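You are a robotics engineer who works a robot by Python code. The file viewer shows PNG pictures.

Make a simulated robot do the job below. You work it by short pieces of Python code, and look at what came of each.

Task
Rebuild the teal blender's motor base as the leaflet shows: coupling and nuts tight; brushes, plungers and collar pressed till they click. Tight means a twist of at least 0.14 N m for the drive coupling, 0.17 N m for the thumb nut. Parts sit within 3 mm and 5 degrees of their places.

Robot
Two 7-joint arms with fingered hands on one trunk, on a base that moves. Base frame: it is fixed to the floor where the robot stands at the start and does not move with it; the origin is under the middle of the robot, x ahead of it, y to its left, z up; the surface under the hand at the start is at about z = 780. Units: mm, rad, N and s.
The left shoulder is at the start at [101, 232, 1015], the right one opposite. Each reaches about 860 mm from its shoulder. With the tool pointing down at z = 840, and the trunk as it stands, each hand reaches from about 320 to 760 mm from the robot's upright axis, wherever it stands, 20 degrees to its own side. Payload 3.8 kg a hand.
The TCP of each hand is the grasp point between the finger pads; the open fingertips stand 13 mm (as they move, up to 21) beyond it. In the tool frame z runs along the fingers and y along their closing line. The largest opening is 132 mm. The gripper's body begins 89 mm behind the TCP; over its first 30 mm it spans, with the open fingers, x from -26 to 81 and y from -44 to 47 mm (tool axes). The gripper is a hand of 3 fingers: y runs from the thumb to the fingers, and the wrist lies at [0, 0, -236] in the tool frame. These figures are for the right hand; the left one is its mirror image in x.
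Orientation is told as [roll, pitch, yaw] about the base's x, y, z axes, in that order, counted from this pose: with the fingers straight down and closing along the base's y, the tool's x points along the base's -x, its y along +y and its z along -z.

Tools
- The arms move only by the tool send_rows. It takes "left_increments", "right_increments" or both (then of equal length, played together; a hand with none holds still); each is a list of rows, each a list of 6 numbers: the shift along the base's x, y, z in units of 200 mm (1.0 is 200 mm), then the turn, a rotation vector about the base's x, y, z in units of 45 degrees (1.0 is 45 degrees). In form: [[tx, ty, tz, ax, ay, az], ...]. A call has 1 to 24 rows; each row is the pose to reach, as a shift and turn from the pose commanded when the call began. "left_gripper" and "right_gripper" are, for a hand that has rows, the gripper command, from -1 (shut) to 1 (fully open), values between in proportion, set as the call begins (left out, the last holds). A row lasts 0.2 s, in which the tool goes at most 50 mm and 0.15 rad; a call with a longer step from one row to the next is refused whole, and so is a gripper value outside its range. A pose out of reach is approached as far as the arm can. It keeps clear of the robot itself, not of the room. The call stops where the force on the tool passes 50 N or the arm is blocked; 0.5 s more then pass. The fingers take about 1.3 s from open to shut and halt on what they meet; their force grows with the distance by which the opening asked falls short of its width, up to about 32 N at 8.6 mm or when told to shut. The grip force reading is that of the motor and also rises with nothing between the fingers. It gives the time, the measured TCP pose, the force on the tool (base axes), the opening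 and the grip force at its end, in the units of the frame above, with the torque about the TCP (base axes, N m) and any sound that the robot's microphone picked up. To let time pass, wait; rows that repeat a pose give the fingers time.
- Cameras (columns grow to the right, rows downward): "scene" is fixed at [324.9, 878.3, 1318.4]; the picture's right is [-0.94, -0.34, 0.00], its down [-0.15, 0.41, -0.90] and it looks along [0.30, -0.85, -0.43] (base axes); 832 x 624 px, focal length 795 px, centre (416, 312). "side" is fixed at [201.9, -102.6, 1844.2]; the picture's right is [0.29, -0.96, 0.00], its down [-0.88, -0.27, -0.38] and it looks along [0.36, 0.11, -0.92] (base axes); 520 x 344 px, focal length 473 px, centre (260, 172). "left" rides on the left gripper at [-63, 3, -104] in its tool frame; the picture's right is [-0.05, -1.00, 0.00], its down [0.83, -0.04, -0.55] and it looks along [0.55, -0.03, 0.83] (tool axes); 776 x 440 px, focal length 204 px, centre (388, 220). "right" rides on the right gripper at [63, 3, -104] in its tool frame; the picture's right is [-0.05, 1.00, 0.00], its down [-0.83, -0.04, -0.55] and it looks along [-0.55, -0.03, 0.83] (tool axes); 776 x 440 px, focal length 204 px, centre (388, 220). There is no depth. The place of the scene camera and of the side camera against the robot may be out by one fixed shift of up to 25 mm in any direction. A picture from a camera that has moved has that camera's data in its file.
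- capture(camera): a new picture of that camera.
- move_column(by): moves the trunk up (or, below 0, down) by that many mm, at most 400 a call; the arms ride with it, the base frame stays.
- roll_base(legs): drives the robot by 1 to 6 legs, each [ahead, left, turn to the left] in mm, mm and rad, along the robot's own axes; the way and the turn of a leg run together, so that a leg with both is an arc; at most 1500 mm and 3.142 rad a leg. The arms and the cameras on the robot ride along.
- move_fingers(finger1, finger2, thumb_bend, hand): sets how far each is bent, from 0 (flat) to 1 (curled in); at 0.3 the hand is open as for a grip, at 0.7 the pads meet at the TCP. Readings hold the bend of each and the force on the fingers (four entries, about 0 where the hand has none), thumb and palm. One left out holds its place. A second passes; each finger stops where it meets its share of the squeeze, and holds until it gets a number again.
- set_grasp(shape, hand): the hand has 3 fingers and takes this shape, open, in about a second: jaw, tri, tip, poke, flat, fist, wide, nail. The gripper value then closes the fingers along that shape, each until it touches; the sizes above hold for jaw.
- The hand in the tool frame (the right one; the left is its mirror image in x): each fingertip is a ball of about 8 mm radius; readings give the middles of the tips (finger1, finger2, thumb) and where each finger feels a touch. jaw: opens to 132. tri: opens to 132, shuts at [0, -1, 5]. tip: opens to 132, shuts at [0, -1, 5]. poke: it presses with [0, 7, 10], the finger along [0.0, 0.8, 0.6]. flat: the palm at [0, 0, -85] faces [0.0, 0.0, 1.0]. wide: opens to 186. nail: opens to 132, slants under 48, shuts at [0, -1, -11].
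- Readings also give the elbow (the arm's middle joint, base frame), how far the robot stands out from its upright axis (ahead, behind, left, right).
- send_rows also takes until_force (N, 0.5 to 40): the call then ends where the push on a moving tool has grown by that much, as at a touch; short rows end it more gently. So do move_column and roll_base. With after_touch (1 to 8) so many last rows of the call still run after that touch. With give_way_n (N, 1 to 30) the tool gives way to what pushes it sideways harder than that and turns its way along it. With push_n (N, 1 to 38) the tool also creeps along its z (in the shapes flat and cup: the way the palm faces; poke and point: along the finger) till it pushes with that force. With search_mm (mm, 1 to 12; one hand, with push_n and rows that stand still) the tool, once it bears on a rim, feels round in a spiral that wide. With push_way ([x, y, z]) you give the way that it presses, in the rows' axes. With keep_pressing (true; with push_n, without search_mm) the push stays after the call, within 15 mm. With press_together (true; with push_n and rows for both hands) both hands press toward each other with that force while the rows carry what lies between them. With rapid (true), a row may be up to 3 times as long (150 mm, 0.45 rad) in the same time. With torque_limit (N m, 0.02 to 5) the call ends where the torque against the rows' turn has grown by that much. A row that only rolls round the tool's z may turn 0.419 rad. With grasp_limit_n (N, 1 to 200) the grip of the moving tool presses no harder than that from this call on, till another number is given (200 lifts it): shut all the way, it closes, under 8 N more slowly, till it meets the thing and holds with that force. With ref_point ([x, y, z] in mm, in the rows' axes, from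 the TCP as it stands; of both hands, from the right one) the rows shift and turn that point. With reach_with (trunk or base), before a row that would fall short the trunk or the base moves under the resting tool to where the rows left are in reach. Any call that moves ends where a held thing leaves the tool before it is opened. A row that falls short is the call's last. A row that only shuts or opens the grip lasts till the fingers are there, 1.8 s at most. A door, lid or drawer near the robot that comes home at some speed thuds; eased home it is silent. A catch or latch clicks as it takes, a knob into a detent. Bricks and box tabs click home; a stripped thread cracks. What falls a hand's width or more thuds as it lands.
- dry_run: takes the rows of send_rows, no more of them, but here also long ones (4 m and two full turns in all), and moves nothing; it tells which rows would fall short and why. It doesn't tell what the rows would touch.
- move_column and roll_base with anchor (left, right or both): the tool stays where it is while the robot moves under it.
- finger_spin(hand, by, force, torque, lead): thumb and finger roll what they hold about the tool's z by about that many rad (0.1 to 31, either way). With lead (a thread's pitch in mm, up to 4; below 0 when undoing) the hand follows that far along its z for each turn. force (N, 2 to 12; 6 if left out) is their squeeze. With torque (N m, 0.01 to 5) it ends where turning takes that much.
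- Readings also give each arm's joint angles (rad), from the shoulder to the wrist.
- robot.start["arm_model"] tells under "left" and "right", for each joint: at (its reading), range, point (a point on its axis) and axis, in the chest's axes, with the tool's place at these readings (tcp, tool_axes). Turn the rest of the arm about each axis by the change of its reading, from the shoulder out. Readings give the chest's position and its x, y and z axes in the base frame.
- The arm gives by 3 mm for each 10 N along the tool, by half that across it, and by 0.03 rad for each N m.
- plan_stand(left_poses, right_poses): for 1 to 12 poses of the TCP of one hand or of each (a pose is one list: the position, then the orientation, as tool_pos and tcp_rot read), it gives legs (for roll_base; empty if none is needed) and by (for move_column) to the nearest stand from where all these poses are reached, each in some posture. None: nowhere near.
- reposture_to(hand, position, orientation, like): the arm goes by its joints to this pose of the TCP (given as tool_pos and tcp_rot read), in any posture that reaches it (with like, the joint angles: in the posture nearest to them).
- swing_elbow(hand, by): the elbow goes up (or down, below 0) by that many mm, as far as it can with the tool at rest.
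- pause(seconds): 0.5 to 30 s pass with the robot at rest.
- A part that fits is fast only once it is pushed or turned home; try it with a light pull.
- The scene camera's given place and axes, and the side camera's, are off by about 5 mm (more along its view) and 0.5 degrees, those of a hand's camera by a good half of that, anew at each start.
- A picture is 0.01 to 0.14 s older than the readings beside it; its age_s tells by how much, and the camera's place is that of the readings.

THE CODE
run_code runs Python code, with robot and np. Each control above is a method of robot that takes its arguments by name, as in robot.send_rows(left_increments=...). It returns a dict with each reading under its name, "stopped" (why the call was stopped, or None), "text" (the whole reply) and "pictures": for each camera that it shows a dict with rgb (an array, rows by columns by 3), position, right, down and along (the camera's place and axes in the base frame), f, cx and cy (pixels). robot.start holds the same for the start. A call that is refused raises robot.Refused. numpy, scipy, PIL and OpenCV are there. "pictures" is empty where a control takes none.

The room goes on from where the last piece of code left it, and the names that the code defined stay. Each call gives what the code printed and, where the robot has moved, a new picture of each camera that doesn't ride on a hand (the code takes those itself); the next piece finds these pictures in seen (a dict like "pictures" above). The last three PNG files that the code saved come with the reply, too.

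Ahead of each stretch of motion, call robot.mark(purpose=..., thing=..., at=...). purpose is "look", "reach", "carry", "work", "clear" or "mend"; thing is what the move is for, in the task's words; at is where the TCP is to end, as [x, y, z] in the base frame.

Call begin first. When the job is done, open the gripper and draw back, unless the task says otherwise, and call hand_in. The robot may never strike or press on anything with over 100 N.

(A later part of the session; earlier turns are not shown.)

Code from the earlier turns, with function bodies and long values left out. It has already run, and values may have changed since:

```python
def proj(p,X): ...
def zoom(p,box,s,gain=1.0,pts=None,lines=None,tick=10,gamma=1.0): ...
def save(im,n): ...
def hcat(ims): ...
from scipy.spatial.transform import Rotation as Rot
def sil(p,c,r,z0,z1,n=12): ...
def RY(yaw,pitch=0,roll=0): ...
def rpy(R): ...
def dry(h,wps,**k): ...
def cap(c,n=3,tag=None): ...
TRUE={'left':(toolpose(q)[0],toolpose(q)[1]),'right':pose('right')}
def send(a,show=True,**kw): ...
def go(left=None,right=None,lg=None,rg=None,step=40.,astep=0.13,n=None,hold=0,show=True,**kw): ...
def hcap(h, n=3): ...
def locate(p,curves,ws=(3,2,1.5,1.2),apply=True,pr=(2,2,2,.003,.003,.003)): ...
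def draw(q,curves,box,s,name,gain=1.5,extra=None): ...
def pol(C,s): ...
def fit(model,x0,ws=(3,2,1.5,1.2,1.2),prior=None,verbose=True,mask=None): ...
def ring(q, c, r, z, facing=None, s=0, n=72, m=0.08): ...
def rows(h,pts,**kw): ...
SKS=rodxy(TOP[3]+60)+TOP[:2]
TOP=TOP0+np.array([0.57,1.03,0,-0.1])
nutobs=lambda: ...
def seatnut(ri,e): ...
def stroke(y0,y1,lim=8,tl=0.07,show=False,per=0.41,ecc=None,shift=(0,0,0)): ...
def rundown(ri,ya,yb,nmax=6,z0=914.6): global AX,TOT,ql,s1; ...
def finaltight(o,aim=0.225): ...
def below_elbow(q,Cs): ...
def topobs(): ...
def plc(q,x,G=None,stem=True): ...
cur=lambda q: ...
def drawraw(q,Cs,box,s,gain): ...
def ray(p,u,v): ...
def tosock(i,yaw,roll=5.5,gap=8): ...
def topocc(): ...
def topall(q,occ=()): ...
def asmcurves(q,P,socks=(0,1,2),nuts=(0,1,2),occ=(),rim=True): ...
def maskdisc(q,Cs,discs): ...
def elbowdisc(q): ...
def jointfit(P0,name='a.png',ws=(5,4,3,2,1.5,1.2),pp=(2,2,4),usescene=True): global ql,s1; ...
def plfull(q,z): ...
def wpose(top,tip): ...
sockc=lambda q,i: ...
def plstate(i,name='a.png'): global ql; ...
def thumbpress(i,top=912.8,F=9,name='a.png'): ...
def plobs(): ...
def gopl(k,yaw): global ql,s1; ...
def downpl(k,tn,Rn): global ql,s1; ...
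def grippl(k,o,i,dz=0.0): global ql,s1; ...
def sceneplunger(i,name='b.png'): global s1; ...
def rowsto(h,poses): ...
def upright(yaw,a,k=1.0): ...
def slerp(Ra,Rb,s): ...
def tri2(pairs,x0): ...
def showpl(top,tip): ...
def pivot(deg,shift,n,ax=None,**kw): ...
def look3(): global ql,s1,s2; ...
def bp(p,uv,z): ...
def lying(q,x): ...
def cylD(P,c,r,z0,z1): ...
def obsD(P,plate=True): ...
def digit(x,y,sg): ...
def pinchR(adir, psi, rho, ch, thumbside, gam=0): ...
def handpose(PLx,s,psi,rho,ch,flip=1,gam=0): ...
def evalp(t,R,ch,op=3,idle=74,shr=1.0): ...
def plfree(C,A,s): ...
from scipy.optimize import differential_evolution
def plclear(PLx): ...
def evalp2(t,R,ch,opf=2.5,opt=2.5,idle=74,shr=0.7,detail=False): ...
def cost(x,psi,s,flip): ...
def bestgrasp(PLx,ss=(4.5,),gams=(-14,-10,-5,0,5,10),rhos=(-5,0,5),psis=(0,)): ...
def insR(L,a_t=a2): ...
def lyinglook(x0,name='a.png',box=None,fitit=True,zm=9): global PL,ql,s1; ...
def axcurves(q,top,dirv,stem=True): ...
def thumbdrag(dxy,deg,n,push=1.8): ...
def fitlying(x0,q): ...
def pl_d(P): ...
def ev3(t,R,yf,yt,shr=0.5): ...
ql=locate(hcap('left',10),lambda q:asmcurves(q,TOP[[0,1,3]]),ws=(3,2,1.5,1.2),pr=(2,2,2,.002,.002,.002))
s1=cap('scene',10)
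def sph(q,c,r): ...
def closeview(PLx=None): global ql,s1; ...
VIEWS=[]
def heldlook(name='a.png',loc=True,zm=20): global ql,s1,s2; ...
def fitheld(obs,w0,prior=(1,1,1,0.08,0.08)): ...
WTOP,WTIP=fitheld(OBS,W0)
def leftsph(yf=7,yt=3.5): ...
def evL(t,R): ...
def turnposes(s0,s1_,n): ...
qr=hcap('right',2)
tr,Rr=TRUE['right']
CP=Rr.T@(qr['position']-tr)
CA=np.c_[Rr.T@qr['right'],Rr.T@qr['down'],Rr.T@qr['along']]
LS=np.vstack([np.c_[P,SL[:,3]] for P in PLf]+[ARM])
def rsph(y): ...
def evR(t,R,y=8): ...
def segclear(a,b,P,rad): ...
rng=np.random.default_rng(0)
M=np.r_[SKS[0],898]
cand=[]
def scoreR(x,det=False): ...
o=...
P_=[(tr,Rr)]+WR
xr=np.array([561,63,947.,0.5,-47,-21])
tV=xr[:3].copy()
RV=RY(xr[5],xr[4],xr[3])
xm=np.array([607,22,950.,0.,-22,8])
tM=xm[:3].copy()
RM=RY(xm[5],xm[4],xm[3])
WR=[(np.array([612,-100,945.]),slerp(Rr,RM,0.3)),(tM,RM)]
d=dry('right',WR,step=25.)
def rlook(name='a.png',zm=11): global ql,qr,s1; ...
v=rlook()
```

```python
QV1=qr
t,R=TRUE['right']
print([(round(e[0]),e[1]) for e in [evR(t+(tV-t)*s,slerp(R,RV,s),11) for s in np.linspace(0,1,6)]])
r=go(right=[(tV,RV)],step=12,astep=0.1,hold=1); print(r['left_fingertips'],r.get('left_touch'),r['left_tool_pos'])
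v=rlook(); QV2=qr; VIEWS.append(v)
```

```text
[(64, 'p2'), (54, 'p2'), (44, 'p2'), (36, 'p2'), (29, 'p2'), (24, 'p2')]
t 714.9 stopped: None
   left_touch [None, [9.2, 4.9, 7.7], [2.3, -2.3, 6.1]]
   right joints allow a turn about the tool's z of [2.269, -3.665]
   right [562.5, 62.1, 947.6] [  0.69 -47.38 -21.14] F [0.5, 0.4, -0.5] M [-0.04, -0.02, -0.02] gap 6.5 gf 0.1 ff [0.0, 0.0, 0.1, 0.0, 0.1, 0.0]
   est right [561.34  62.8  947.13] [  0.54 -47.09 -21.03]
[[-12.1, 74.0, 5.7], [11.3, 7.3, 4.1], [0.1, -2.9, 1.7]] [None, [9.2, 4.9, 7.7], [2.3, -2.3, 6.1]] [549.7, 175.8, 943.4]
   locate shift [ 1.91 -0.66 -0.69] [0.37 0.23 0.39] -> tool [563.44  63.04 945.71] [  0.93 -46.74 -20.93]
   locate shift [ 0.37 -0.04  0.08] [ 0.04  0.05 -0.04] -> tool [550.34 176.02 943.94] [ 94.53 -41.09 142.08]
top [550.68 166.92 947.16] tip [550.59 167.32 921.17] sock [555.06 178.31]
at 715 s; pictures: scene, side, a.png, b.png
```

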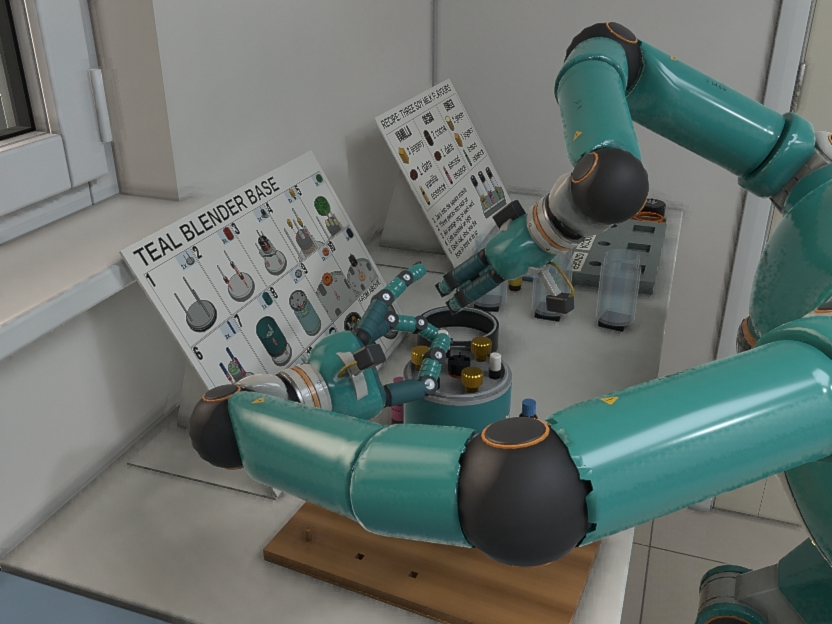

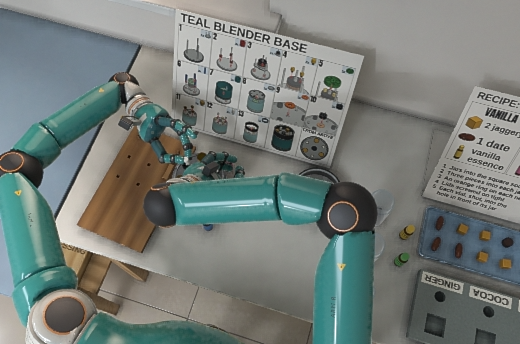

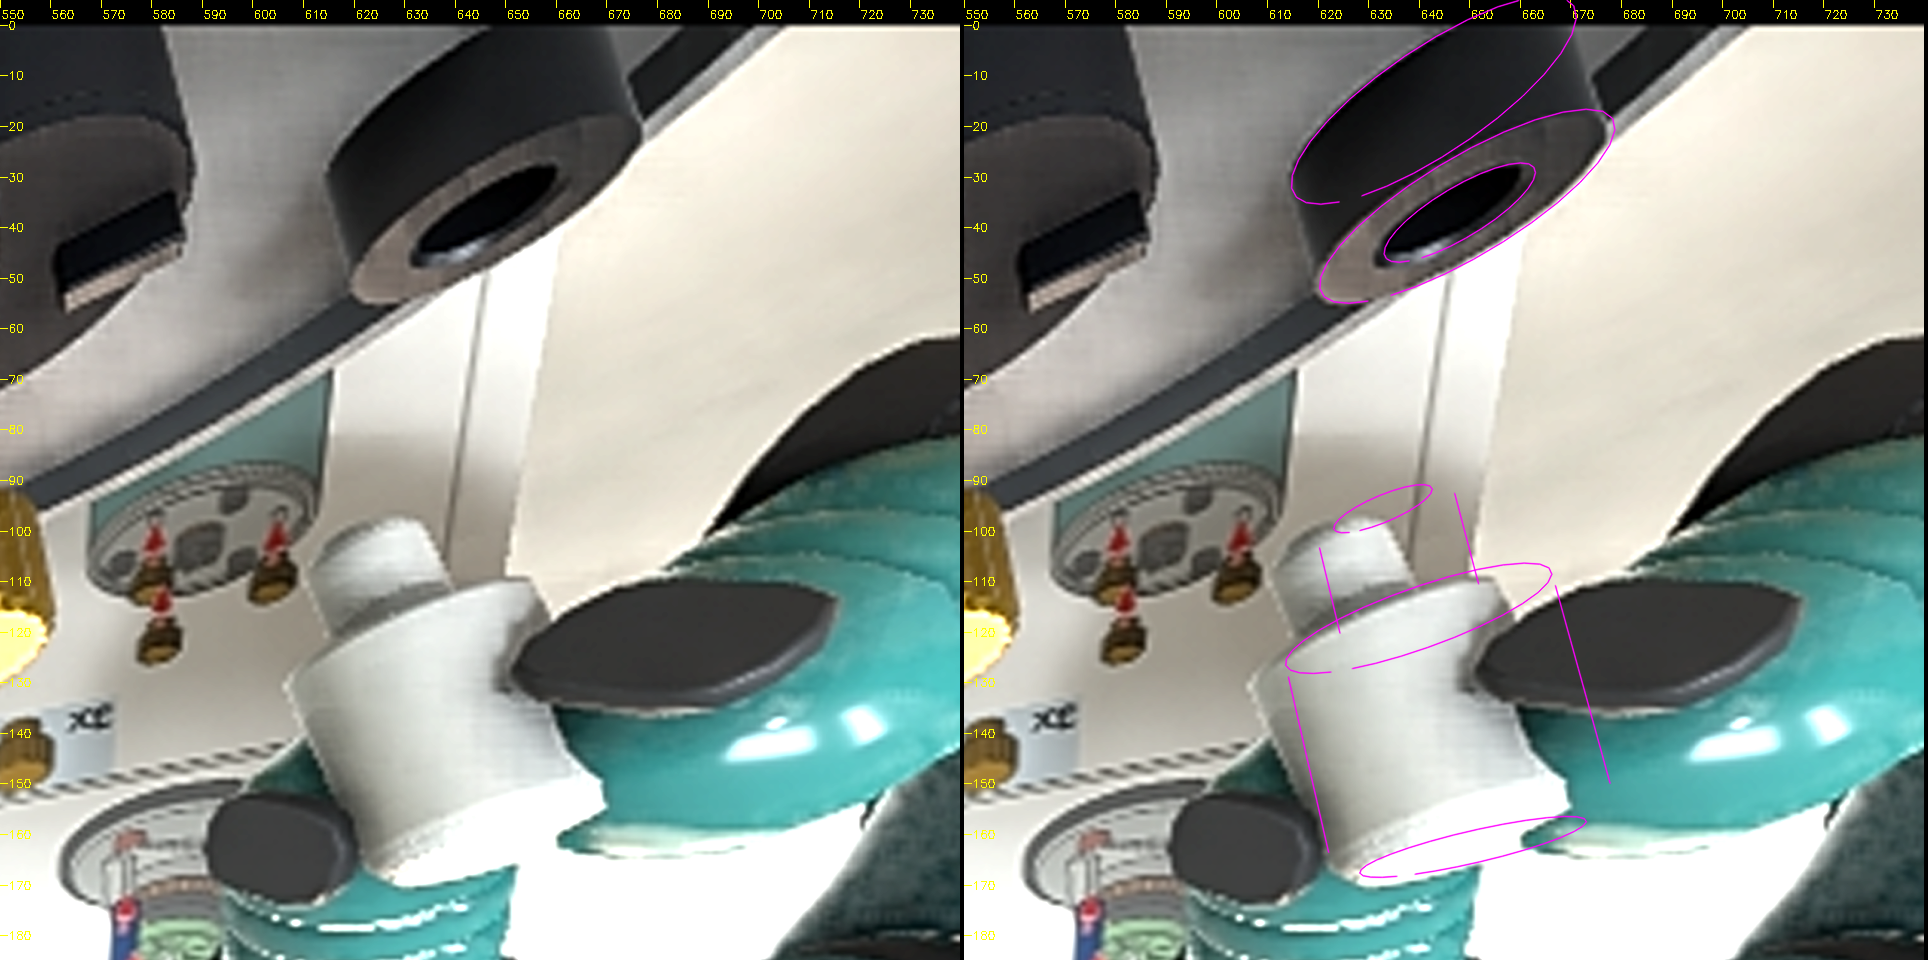

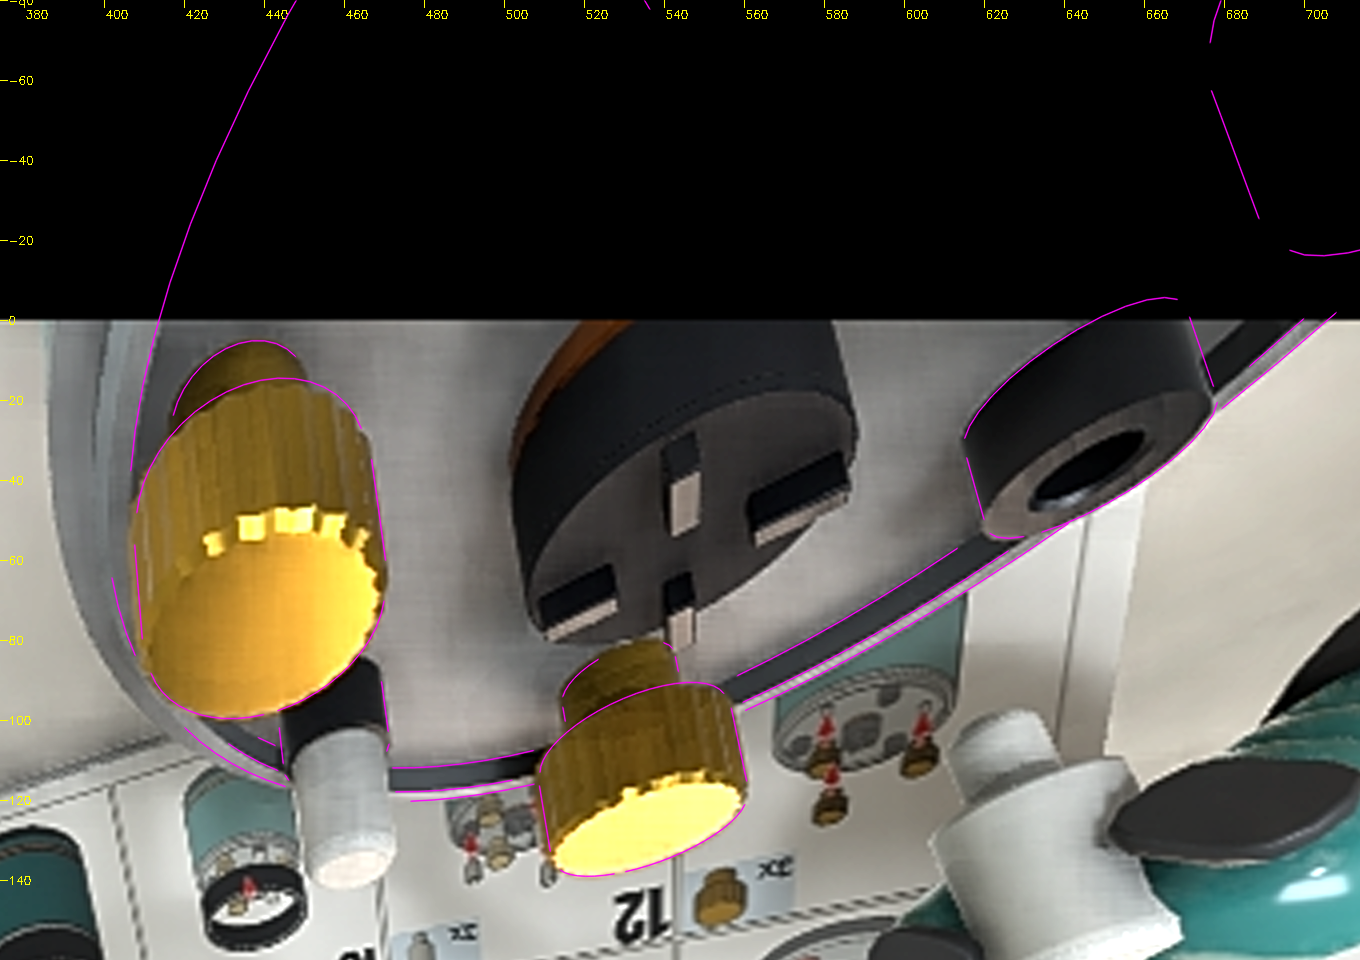

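```python
S1V=s1
pts={0:[(QV1,(724,130)),(QV2,(645.5,162))],17:[(QV1,(686.5,112.3)),(QV2,(632,120.5))],26:[(QV1,(670.3,104.5)),(QV2,(622.5,102.5))]}
for s,pr in pts.items(): print(s,*tri2(pr,np.array([550,166,935.])))
def pdir(x): d=np.array([x[3],x[4],-1.]); return d/np.linalg.norm(d)
def plmodel(q,x,side=None):
    d=pdir(x); top=x[:3]-17*d
    ax=np.cross([0,0,-1.],d); s=np.linalg.norm(ax); Rm=Rot.from_rotvec(ax/(s+1e-12)*np.arctan2(s,-d[2])).as_matrix(); loc=dict(position=Rm.T@(q['position']-top)); o=[]
    Cs=sil(loc,np.zeros(2),6.0,-16.5,-12,6)+[ring(loc,np.zeros(2),6.0,-17,True,0,30)]+sil(loc,np.zeros(2),3.15,-24.5,-21,6)+[ring(loc,np.zeros(2),2.9,-25.6,True,0,20)]
    for C in Cs:
        D=pol(np.asarray(C)@Rm.T+top,0); D.ok=getattr(C,'ok',np.ones(len(C),bool)); o.append(D)
    return o
p17,_=tri2(pts[17],np.array([550,166,935.])); p0,_=tri2(pts[0],p17); p26,_=tri2(pts[26],p17); d=(p26-p0); x0=np.r_[p17,d[0]/-d[2],d[1]/-d[2]]; print(x0)
xp=fit(lambda x:[(q,C) for q in(QV1,QV2) for C in plmodel(q,x)],x0,ws=(3,2,1.5,1.2),prior=(1,1,1,.04,.04))
def showfit(qs,x,name='a.png'):
    ims=[]
    for q in qs:
        u=proj(q,x[:3]); h=48 if q is not S1V else 18; bx=(u[0]-h,u[1]-h,u[0]+h,u[1]+h); ims.append(drawraw(q,axcurves(q,x[:3]-17*pdir(x),pdir(x)),bx,320/h,1.3))
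    save(hcat(ims),name)
showfit([QV1,QV2,S1V],xp); print(np.degrees(xp[3:]), xp[:3]+9*pdir(xp))
```

```text
0 [547.95 164.5  947.98] [-1.17 -1.65  0.86  1.47]
17 [549.48 164.86 931.29] [-0.43 -0.59  0.33  0.46]
26 [549.89 163.92 923.34] [-0.22 -0.31  0.17  0.22]
[549.48 164.86 931.29   0.08  -0.02]
fit [549.8  164.7  931.98   0.07  -0.04] n 83 medres 0.29
[ 4.17 -2.43] [550.45 164.32 923.02]
at 715 s; pictures: a.png
```

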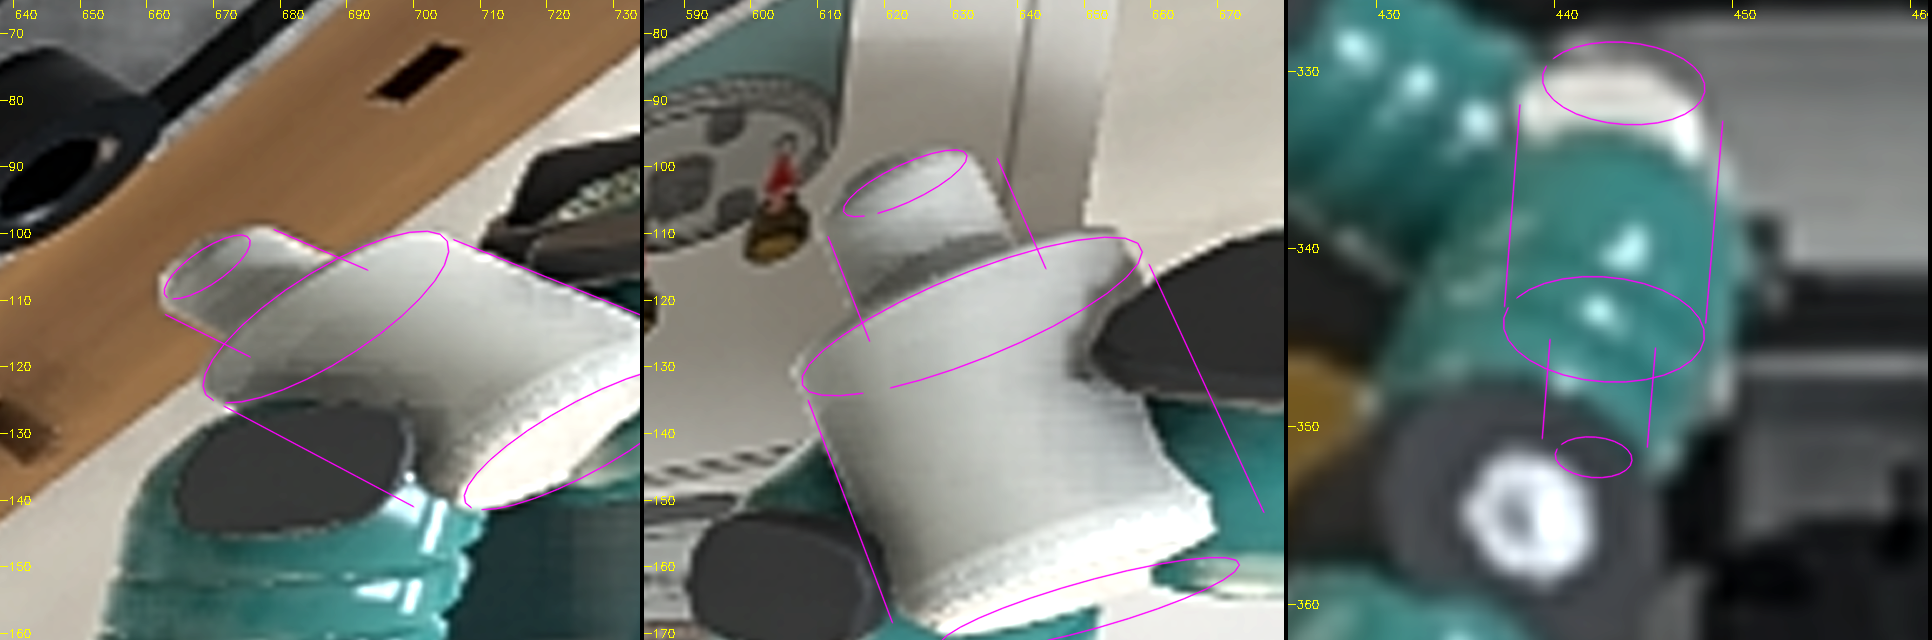

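```python
t,R=TRUE['left']; d=pdir(xp); WTIP=R.T@(xp[:3]+9*d-t); WTOP=R.T@(xp[:3]-17*d-t); ad=R.T@d; print(WTOP,WTIP)
ax=np.cross(d,[0,0,-1.]); Ru=Rot.from_rotvec(ax*0.9).as_matrix()@R
tip=t+R@WTIP; goal=np.r_[SKS[0],896.56+6.5]; poses=[]
for s,sz in((0.2,0.03),(0.45,0.15),(0.7,0.35),(0.9,0.6),(1,0.82),(1,0.95),(1,1),(1,1)):
    Rq=slerp(R,Ru,s); p=np.r_[tip[:2]+(goal-tip)[:2]*s,tip[2]+(goal-tip)[2]*sz]; poses.append((p-Rq@WTIP,Rq))
print([evL(*w)[0] for w in poses],evL(poses[-1][0]-[0,0,12],Ru))
dd=robot.dry_run(left_increments=rowsto('left',poses+[(poses[-1][0]-[0,0,13],Ru)])); print(dd['text'][:150])
if 'every row' in dd['text']:
    robot.mark(purpose='carry',thing='plunger',at=[float(v) for v in poses[-1][0]])
    r=send({'left_increments':rowsto('left',poses)},until_force=3.0); print(r['left_fingertips'],r.get('left_touch'))
def sockfit(q):
    # refine the camera on the socket itself
    def cur(q): return asmcurves(q,TOP[[0,1,3]])+[ring(q,SKS[0],3.75,896.56,None,0,40),ring(q,SKS[0],6.95,896.56,None,0,50)]
    return locate(q,cur,ws=(5,4,3,2,1.5,1.2),pr=(2,2,2,.003,.003,.003))
def inslook(name='a.png',prior=(0.8,0.8,0.5,.01,.01)):
    global qr,ql,s1,xp
    qr=sockfit(hcap('right',8)); ql=locate(hcap('left',6),lambda q:asmcurves(q,TOP[[0,1,3]]),ws=(4,3,2,1.5,1.2),pr=(2,2,2,.002,.002,.002)); s1=cap('scene',8)
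    t,R=TRUE['left']; d=R@ad; x0=np.r_[t+R@WTIP-9*d,d[0]/-d[2],d[1]/-d[2]]
    xp=fit(lambda x:[(qr,C) for C in plmodel(qr,x)],x0,ws=(6,5,4,3,2,1.5,1.2),prior=prior)
    tp=xp[:3]+9*pdir(xp); print('tip by left cam',t+R@WTIP,'by right cam',tp,'err',SKS[0]-tp[:2],'tilt',np.degrees(xp[3:]))
    bx=(595,5,705,125); u=proj(s1,xp[:3]); b2=(u[0]-16,u[1]-24,u[0]+16,u[1]+20); top=xp[:3]-17*pdir(xp)
    save(hcat([zoom(qr,bx,6.6,1.3),drawraw(qr,axcurves(qr,top,pdir(xp))+sockc(qr,0)+[np.array([np.r_[SKS[0],z] for z in(896.56,905,915)])],bx,6.6,1.3),drawraw(s1,axcurves(s1,top,pdir(xp))+sockc(s1,0),b2,16,1.3)]),name)
    return tp
tp=inslook()
```

```text
[0.59 6.36 9.97] [ 19.22 -11.68   8.26]
[('nut1', 20.7), ('ring', 21.4), ('ring', 19.9), ('ring', 17.0), ('ring', 14.0), ('ring', 11.9), ('ring', 11.1), ('ring', 11.1)] [('plate', 1.6), ('ring', 2.0), ('s0', 3.7), ('nut0', 15.5), ('leaf', 58.3)]
every row is in reach
left fingertips at the last pose, as now bent (base frame): [[591.0, 162.0, 973.0], [565.0, 177.0, 908.0], [553.0, 187.0, 910.0]
t 717.0 stopped: None
   left_touch [None, [9.7, 4.8, 7.8], [2.5, -1.2, 6.4]]
   left joints allow a turn about the tool's z of [5.585, -1.047]
   left [556.3, 188.2, 925.2] [ 94.6  -44.58 143.07] F [0.1, 0.0, 0.6] M [-0.01, 0.0, -0.01] gap 62.9 gf 6.4 ff [0.1, 6.7, 0.0, 0.1, 6.2, 0.0]
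   est left [556.34 189.12 924.4 ] [ 95.31 -45.34 141.6 ]
[[-12.1, 74.0, 5.7], [11.3, 7.3, 4.1], [0.1, -2.9, 1.7]] [None, [9.7, 4.8, 7.8], [2.5, -1.2, 6.4]]
   locate shift [-0.5  -0.22  0.27] [-0.02  0.03  0.26] -> tool [563.12  63.29 945.93] [  0.9  -46.72 -20.64]
   locate shift [-3.87  0.9  -0.67] [-0.36 -0.71  1.13] -> tool [555.19 189.25 924.11] [ 95.09 -44.56 142.88]
fit [555.49 179.07 911.66  -0.01  -0.02] n 38 medres 0.41
tip by left cam [554.42 178.23 902.87] by right cam [555.41 178.89 902.66] err [-0.34 -0.58] tilt [-0.54 -1.11]
at 717 s; pictures: scene, side, a.png
```

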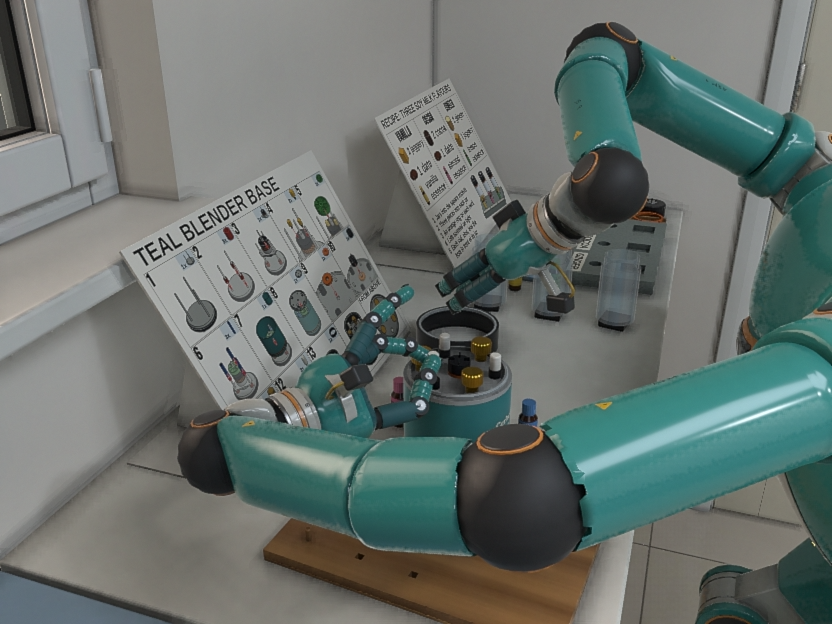

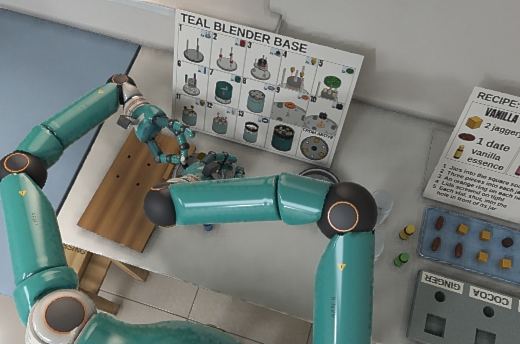

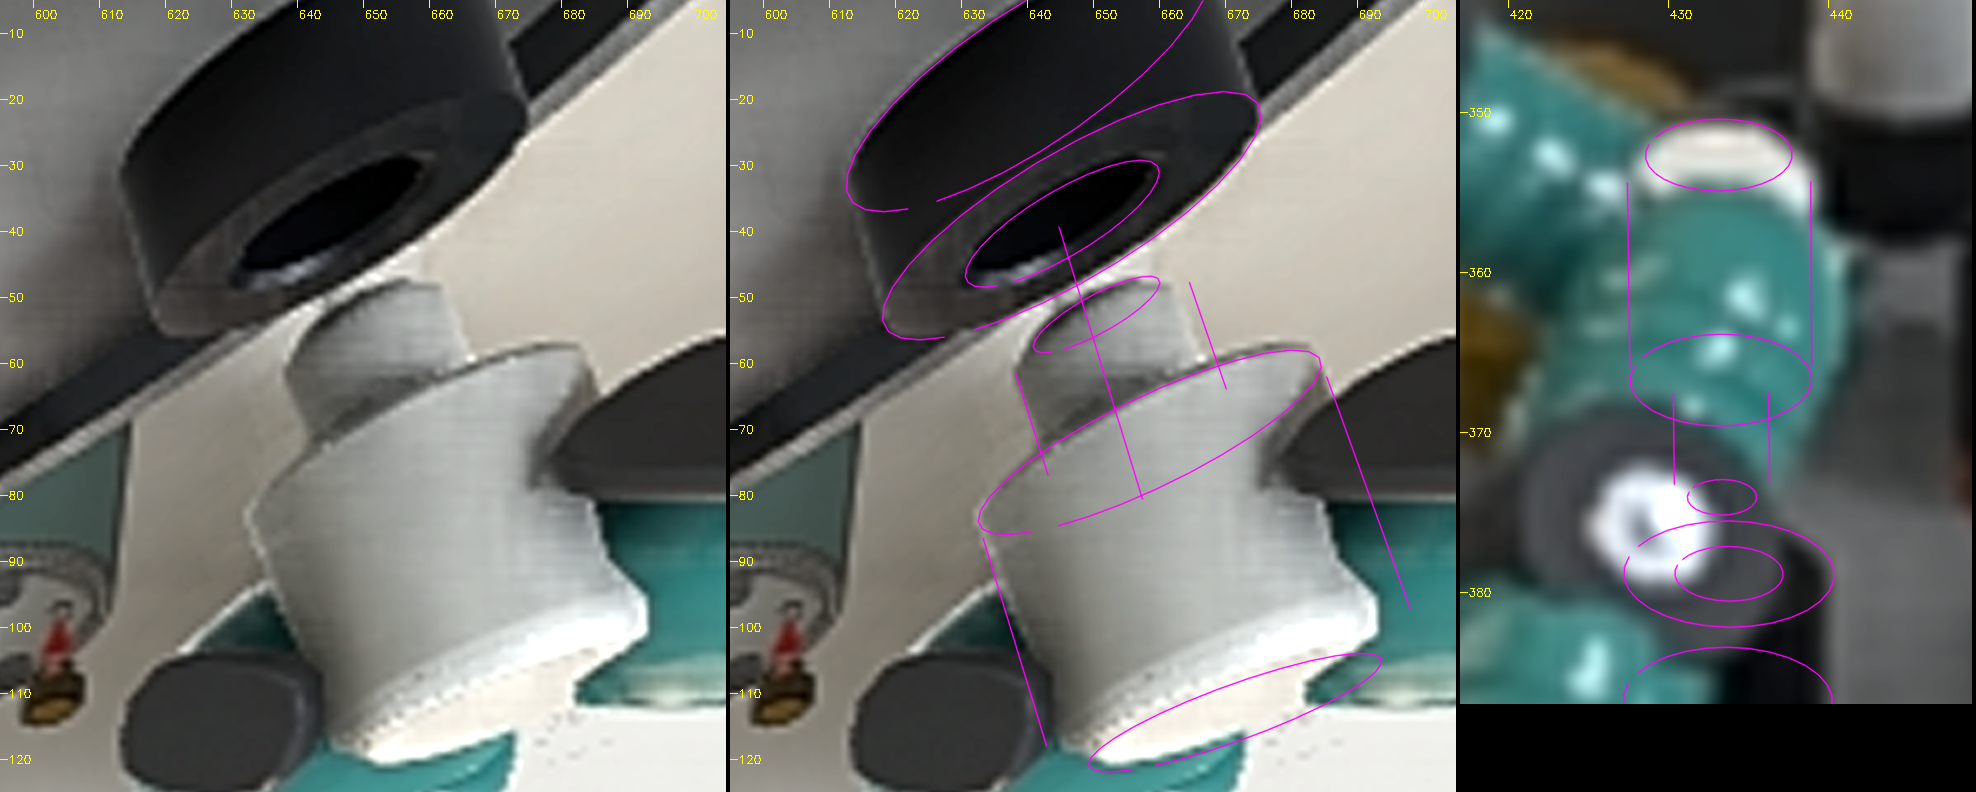

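```python
t,R=TRUE['left']; robot.mark(purpose='work',thing='plunger',at=[float(t[0]),float(t[1]),float(t[2]-12)])
r=rows('left',[[-0.05,-0.2,-1.2],[-0.05,-0.2,-2.5],[-0.05,-0.2,-3.6],[-0.05,-0.2,-4.3]],until_force=1.5); print(r['left_fingertips'],r.get('left_touch'))
tp=inslook()
```

```text
t 718.0 stopped: None
   left_touch [None, [8.8, 4.6, 7.6], [3.4, -2.8, 5.6]]
   left joints allow a turn about the tool's z of [5.585, -1.047]
   left [555.1, 188.0, 920.1] [ 94.6  -44.58 143.07] F [0.3, 0.0, -0.3] M [-0.04, -0.01, 0.0] gap 62.9 gf 6.3 ff [0.0, 6.7, 0.0, 0.0, 6.1, 0.0]
   est left [555.14 189.04 919.81] [ 95.09 -44.56 142.88]
[[-12.1, 74.0, 5.7], [11.3, 7.3, 4.1], [0.1, -2.9, 1.7]] [None, [8.8, 4.6, 7.6], [3.4, -2.8, 5.6]]
   locate shift [ 0.06  0.02 -0.05] [0.01 0.02 0.01] -> tool [563.17  63.31 945.83] [  0.9  -46.69 -20.64]
   locate shift [-0.05 -0.25  0.36] [ 0.06 -0.03  0.02] -> tool [555.17 188.83 920.05] [ 95.   -44.57 142.97]
fit [558.06 180.69 906.16   0.02  -0.04] n 41 medres 0.32
tip by left cam [554.41 177.83 898.8 ] by right cam [558.21 180.33 897.17] err [-3.14 -2.01] tilt [ 0.92 -2.3 ]
at 718 s; pictures: scene, side, a.png
```

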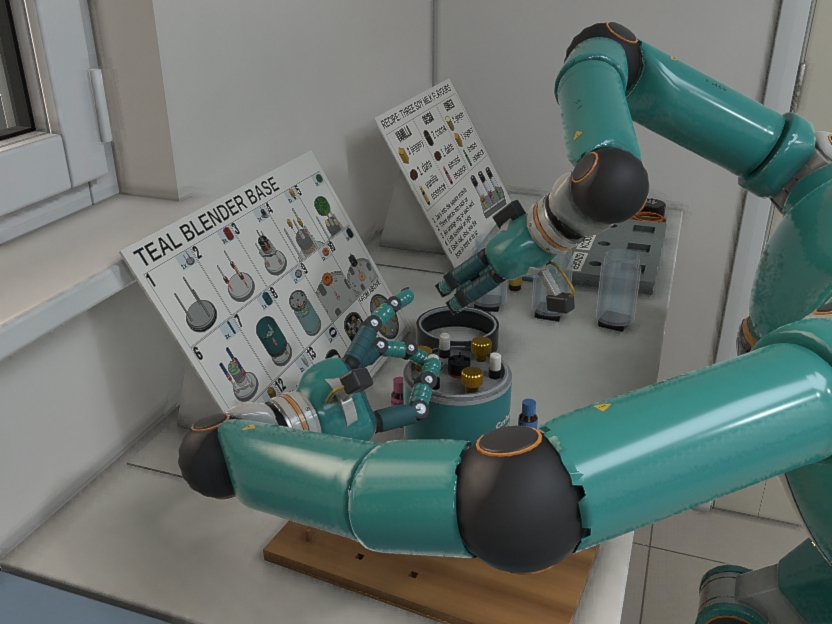

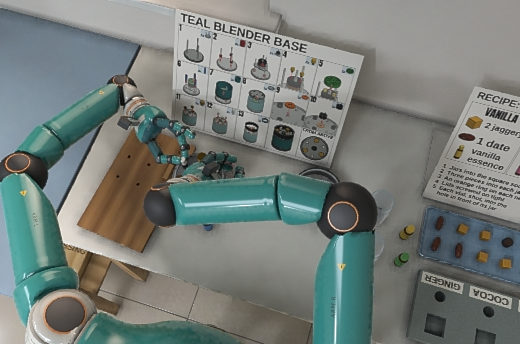

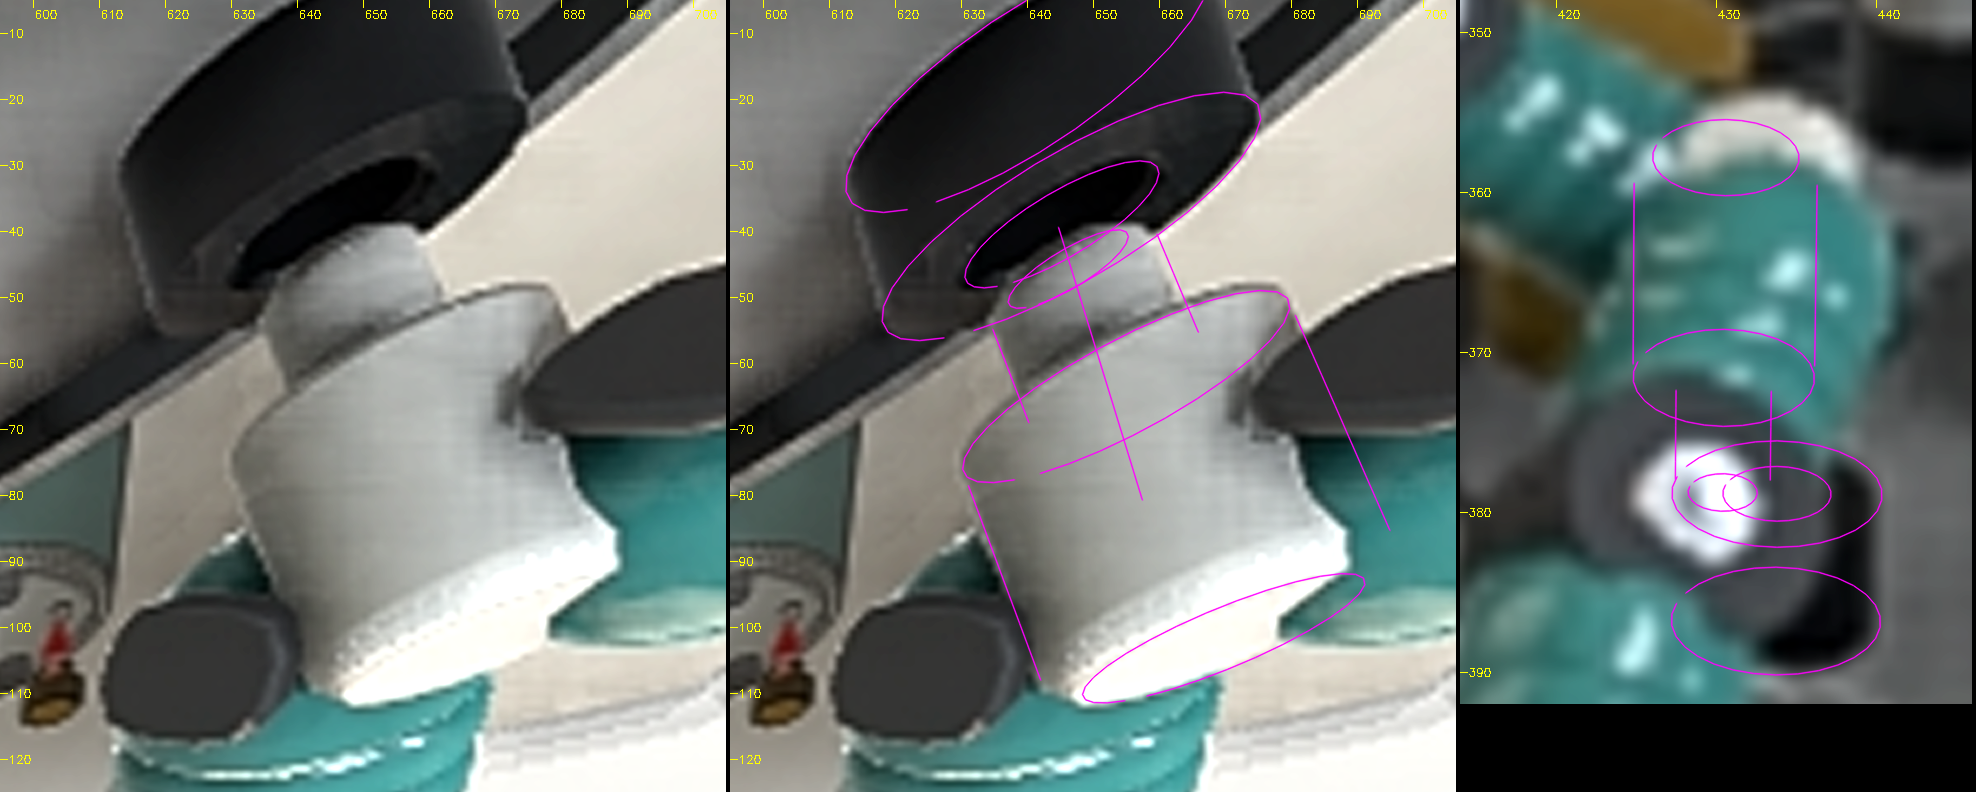

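```python
def inslook2(name='a.png',off=(0.9,0.75,0)):
    global qr,ql,s1
    qr=sockfit(hcap('right',6)); ql=locate(hcap('left',6),lambda q:asmcurves(q,TOP[[0,1,3]]),ws=(4,3,2,1.5,1.2),pr=(2,2,2,.002,.002,.002)); s1=cap('scene',8)
    t,R=TRUE['left']; d=R@ad; tp=t+R@WTIP+np.array(off); print('tip',tp,'err',SKS[0]-tp[:2]); top=tp-26*d
    bx=(595,5,705,125); u=proj(s1,tp-9*d); b2=(u[0]-16,u[1]-24,u[0]+16,u[1]+20)
    save(hcat([zoom(qr,bx,6.6,1.5),drawraw(qr,axcurves(qr,top,d)+sockc(qr,0)+[np.array([np.r_[SKS[0],z] for z in(896.56,905,915)])],bx,6.6,1.5),drawraw(s1,axcurves(s1,top,d)+sockc(s1,0),b2,16,1.3)]),name)
    return tp
r=rows('left',[[0,0,-0.45*(i+1)] for i in range(9)],until_force=1.4); print(r['left_fingertips'],r.get('left_touch'))
tp=inslook2()
```

```text
t 720.1 stopped: None
   left_touch [None, [9.4, 5.5, 8.3], [2.2, -1.7, 5.9]]
   left joints allow a turn about the tool's z of [5.585, -1.047]
   left [555.9, 187.3, 916.4] [ 94.65 -44.4  143.07] F [0.4, -0.2, -0.1] M [0.01, 0.03, 0.0] gap 62.9 gf 6.6 ff [0.0, 6.7, 0.1, 0.0, 6.2, 0.0]
   est left [555.17 188.81 916.  ] [ 95.   -44.57 142.97]
[[-12.1, 74.0, 5.7], [11.3, 7.3, 4.1], [0.1, -2.9, 1.7]] [None, [9.4, 5.5, 8.3], [2.2, -1.7, 5.9]]
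   locate shift [-0.1   0.03  0.19] [-0.    0.05 -0.07] -> tool [562.99  63.19 945.92] [  0.88 -46.65 -20.69]
   locate shift [0.7  0.3  0.01] [ 0.02 -0.24 -0.26] -> tool [555.53 189.25 915.87] [ 94.78 -44.39 142.86]
tip [555.71 179.02 894.61] err [-0.65 -0.7 ]
at 720 s; pictures: scene, side, a.png
```

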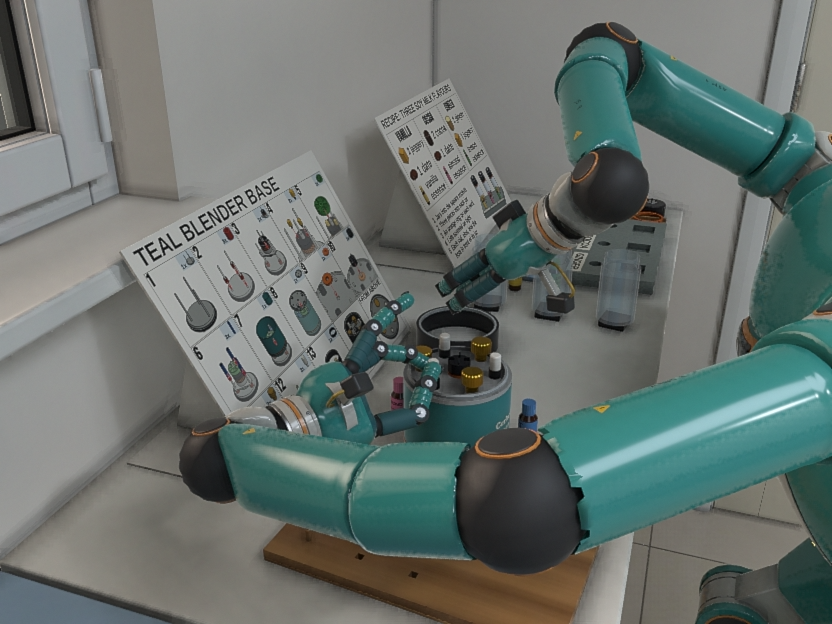

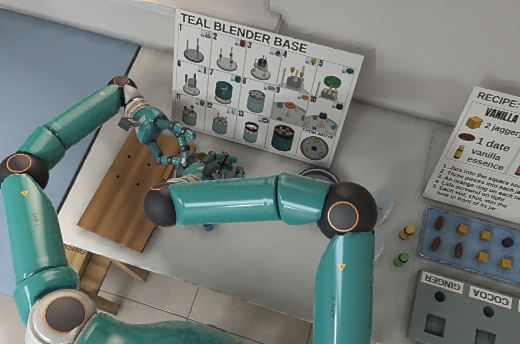

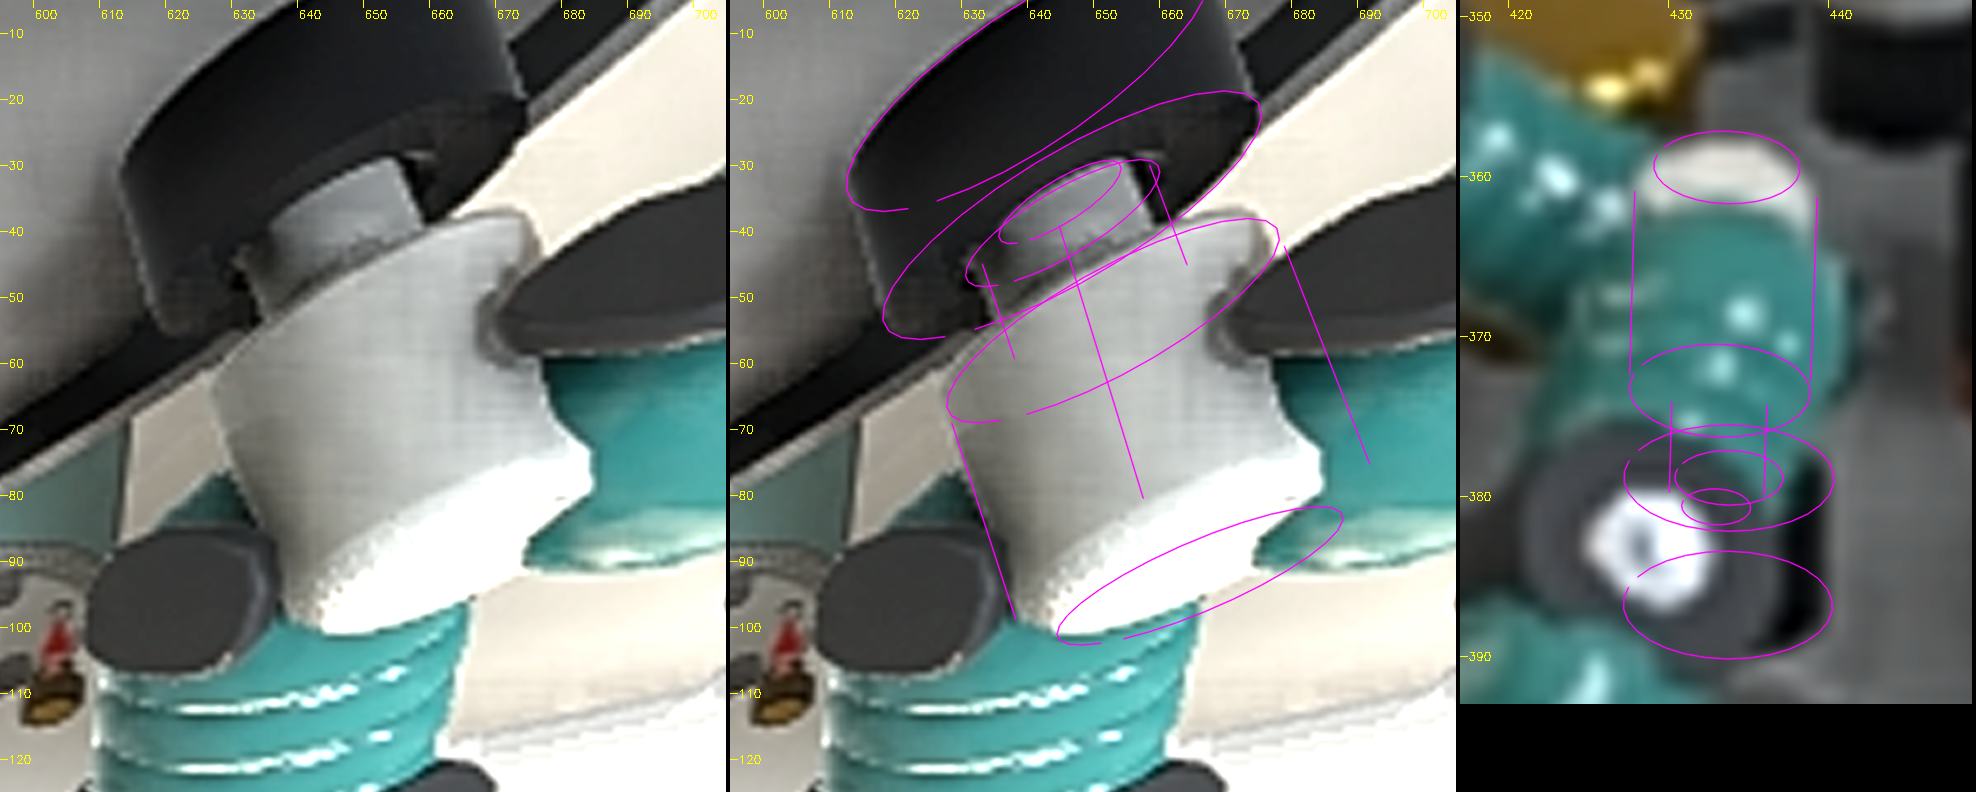

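```python
r=rows('left',[[-0.1,-0.1,-0.5*(i+1)] for i in range(17)],until_force=1.8); print(r['left_fingertips'],r.get('left_touch'))
tp=inslook2(); t,R=TRUE['left']; print(evL(t,R))
```

```text
t 723.4 stopped: stopped in row 14 (left hand): the force on the tool changed by as much as was asked; the commanded pose now lies on the row's line, as far along as the tool got
   left_touch [None, [9.3, 5.2, 7.5], [3.3, -1.9, 6.4]]
   left joints allow a turn about the tool's z of [5.585, -1.047]
   stopped in row 14 (left hand) the force on the tool changed by as much as was asked; the commanded pose now lies on the row's line, as far along as the tool got
   left [555.1, 187.8, 910.0] [ 94.65 -44.52 143.07] F [-0.5, 0.8, 0.9] M [0.02, -0.01, -0.01] gap 62.4 gf 7.3 ff [0.0, 6.7, 0.0, 0.0, 7.0, 0.1]
   est left [555.1 187.8 910. ] [ 94.78 -44.39 142.86]
[[-12.1, 74.0, 5.7], [11.3, 7.3, 4.1], [0.1, -2.9, 1.7]] [None, [9.3, 5.2, 7.5], [3.3, -1.9, 6.4]]
   locate shift [ 0.04  0.02 -0.35] [-0.06 -0.14  0.13] -> tool [563.2   63.41 945.88] [  0.86 -46.8  -20.55]
   locate shift [1.78 0.35 1.06] [ 0.14  0.05 -0.59] -> tool [555.68 188.53 910.81] [ 94.66 -44.51 142.35]
tip [555.74 178.36 889.53] err [-0.67 -0.04]
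[('plate', -0.2), ('ring', 0.2), ('s0', 2.2), ('nut0', 15.1), ('leaf', 58.7)]
at 723 s; pictures: scene, side, a.png
```

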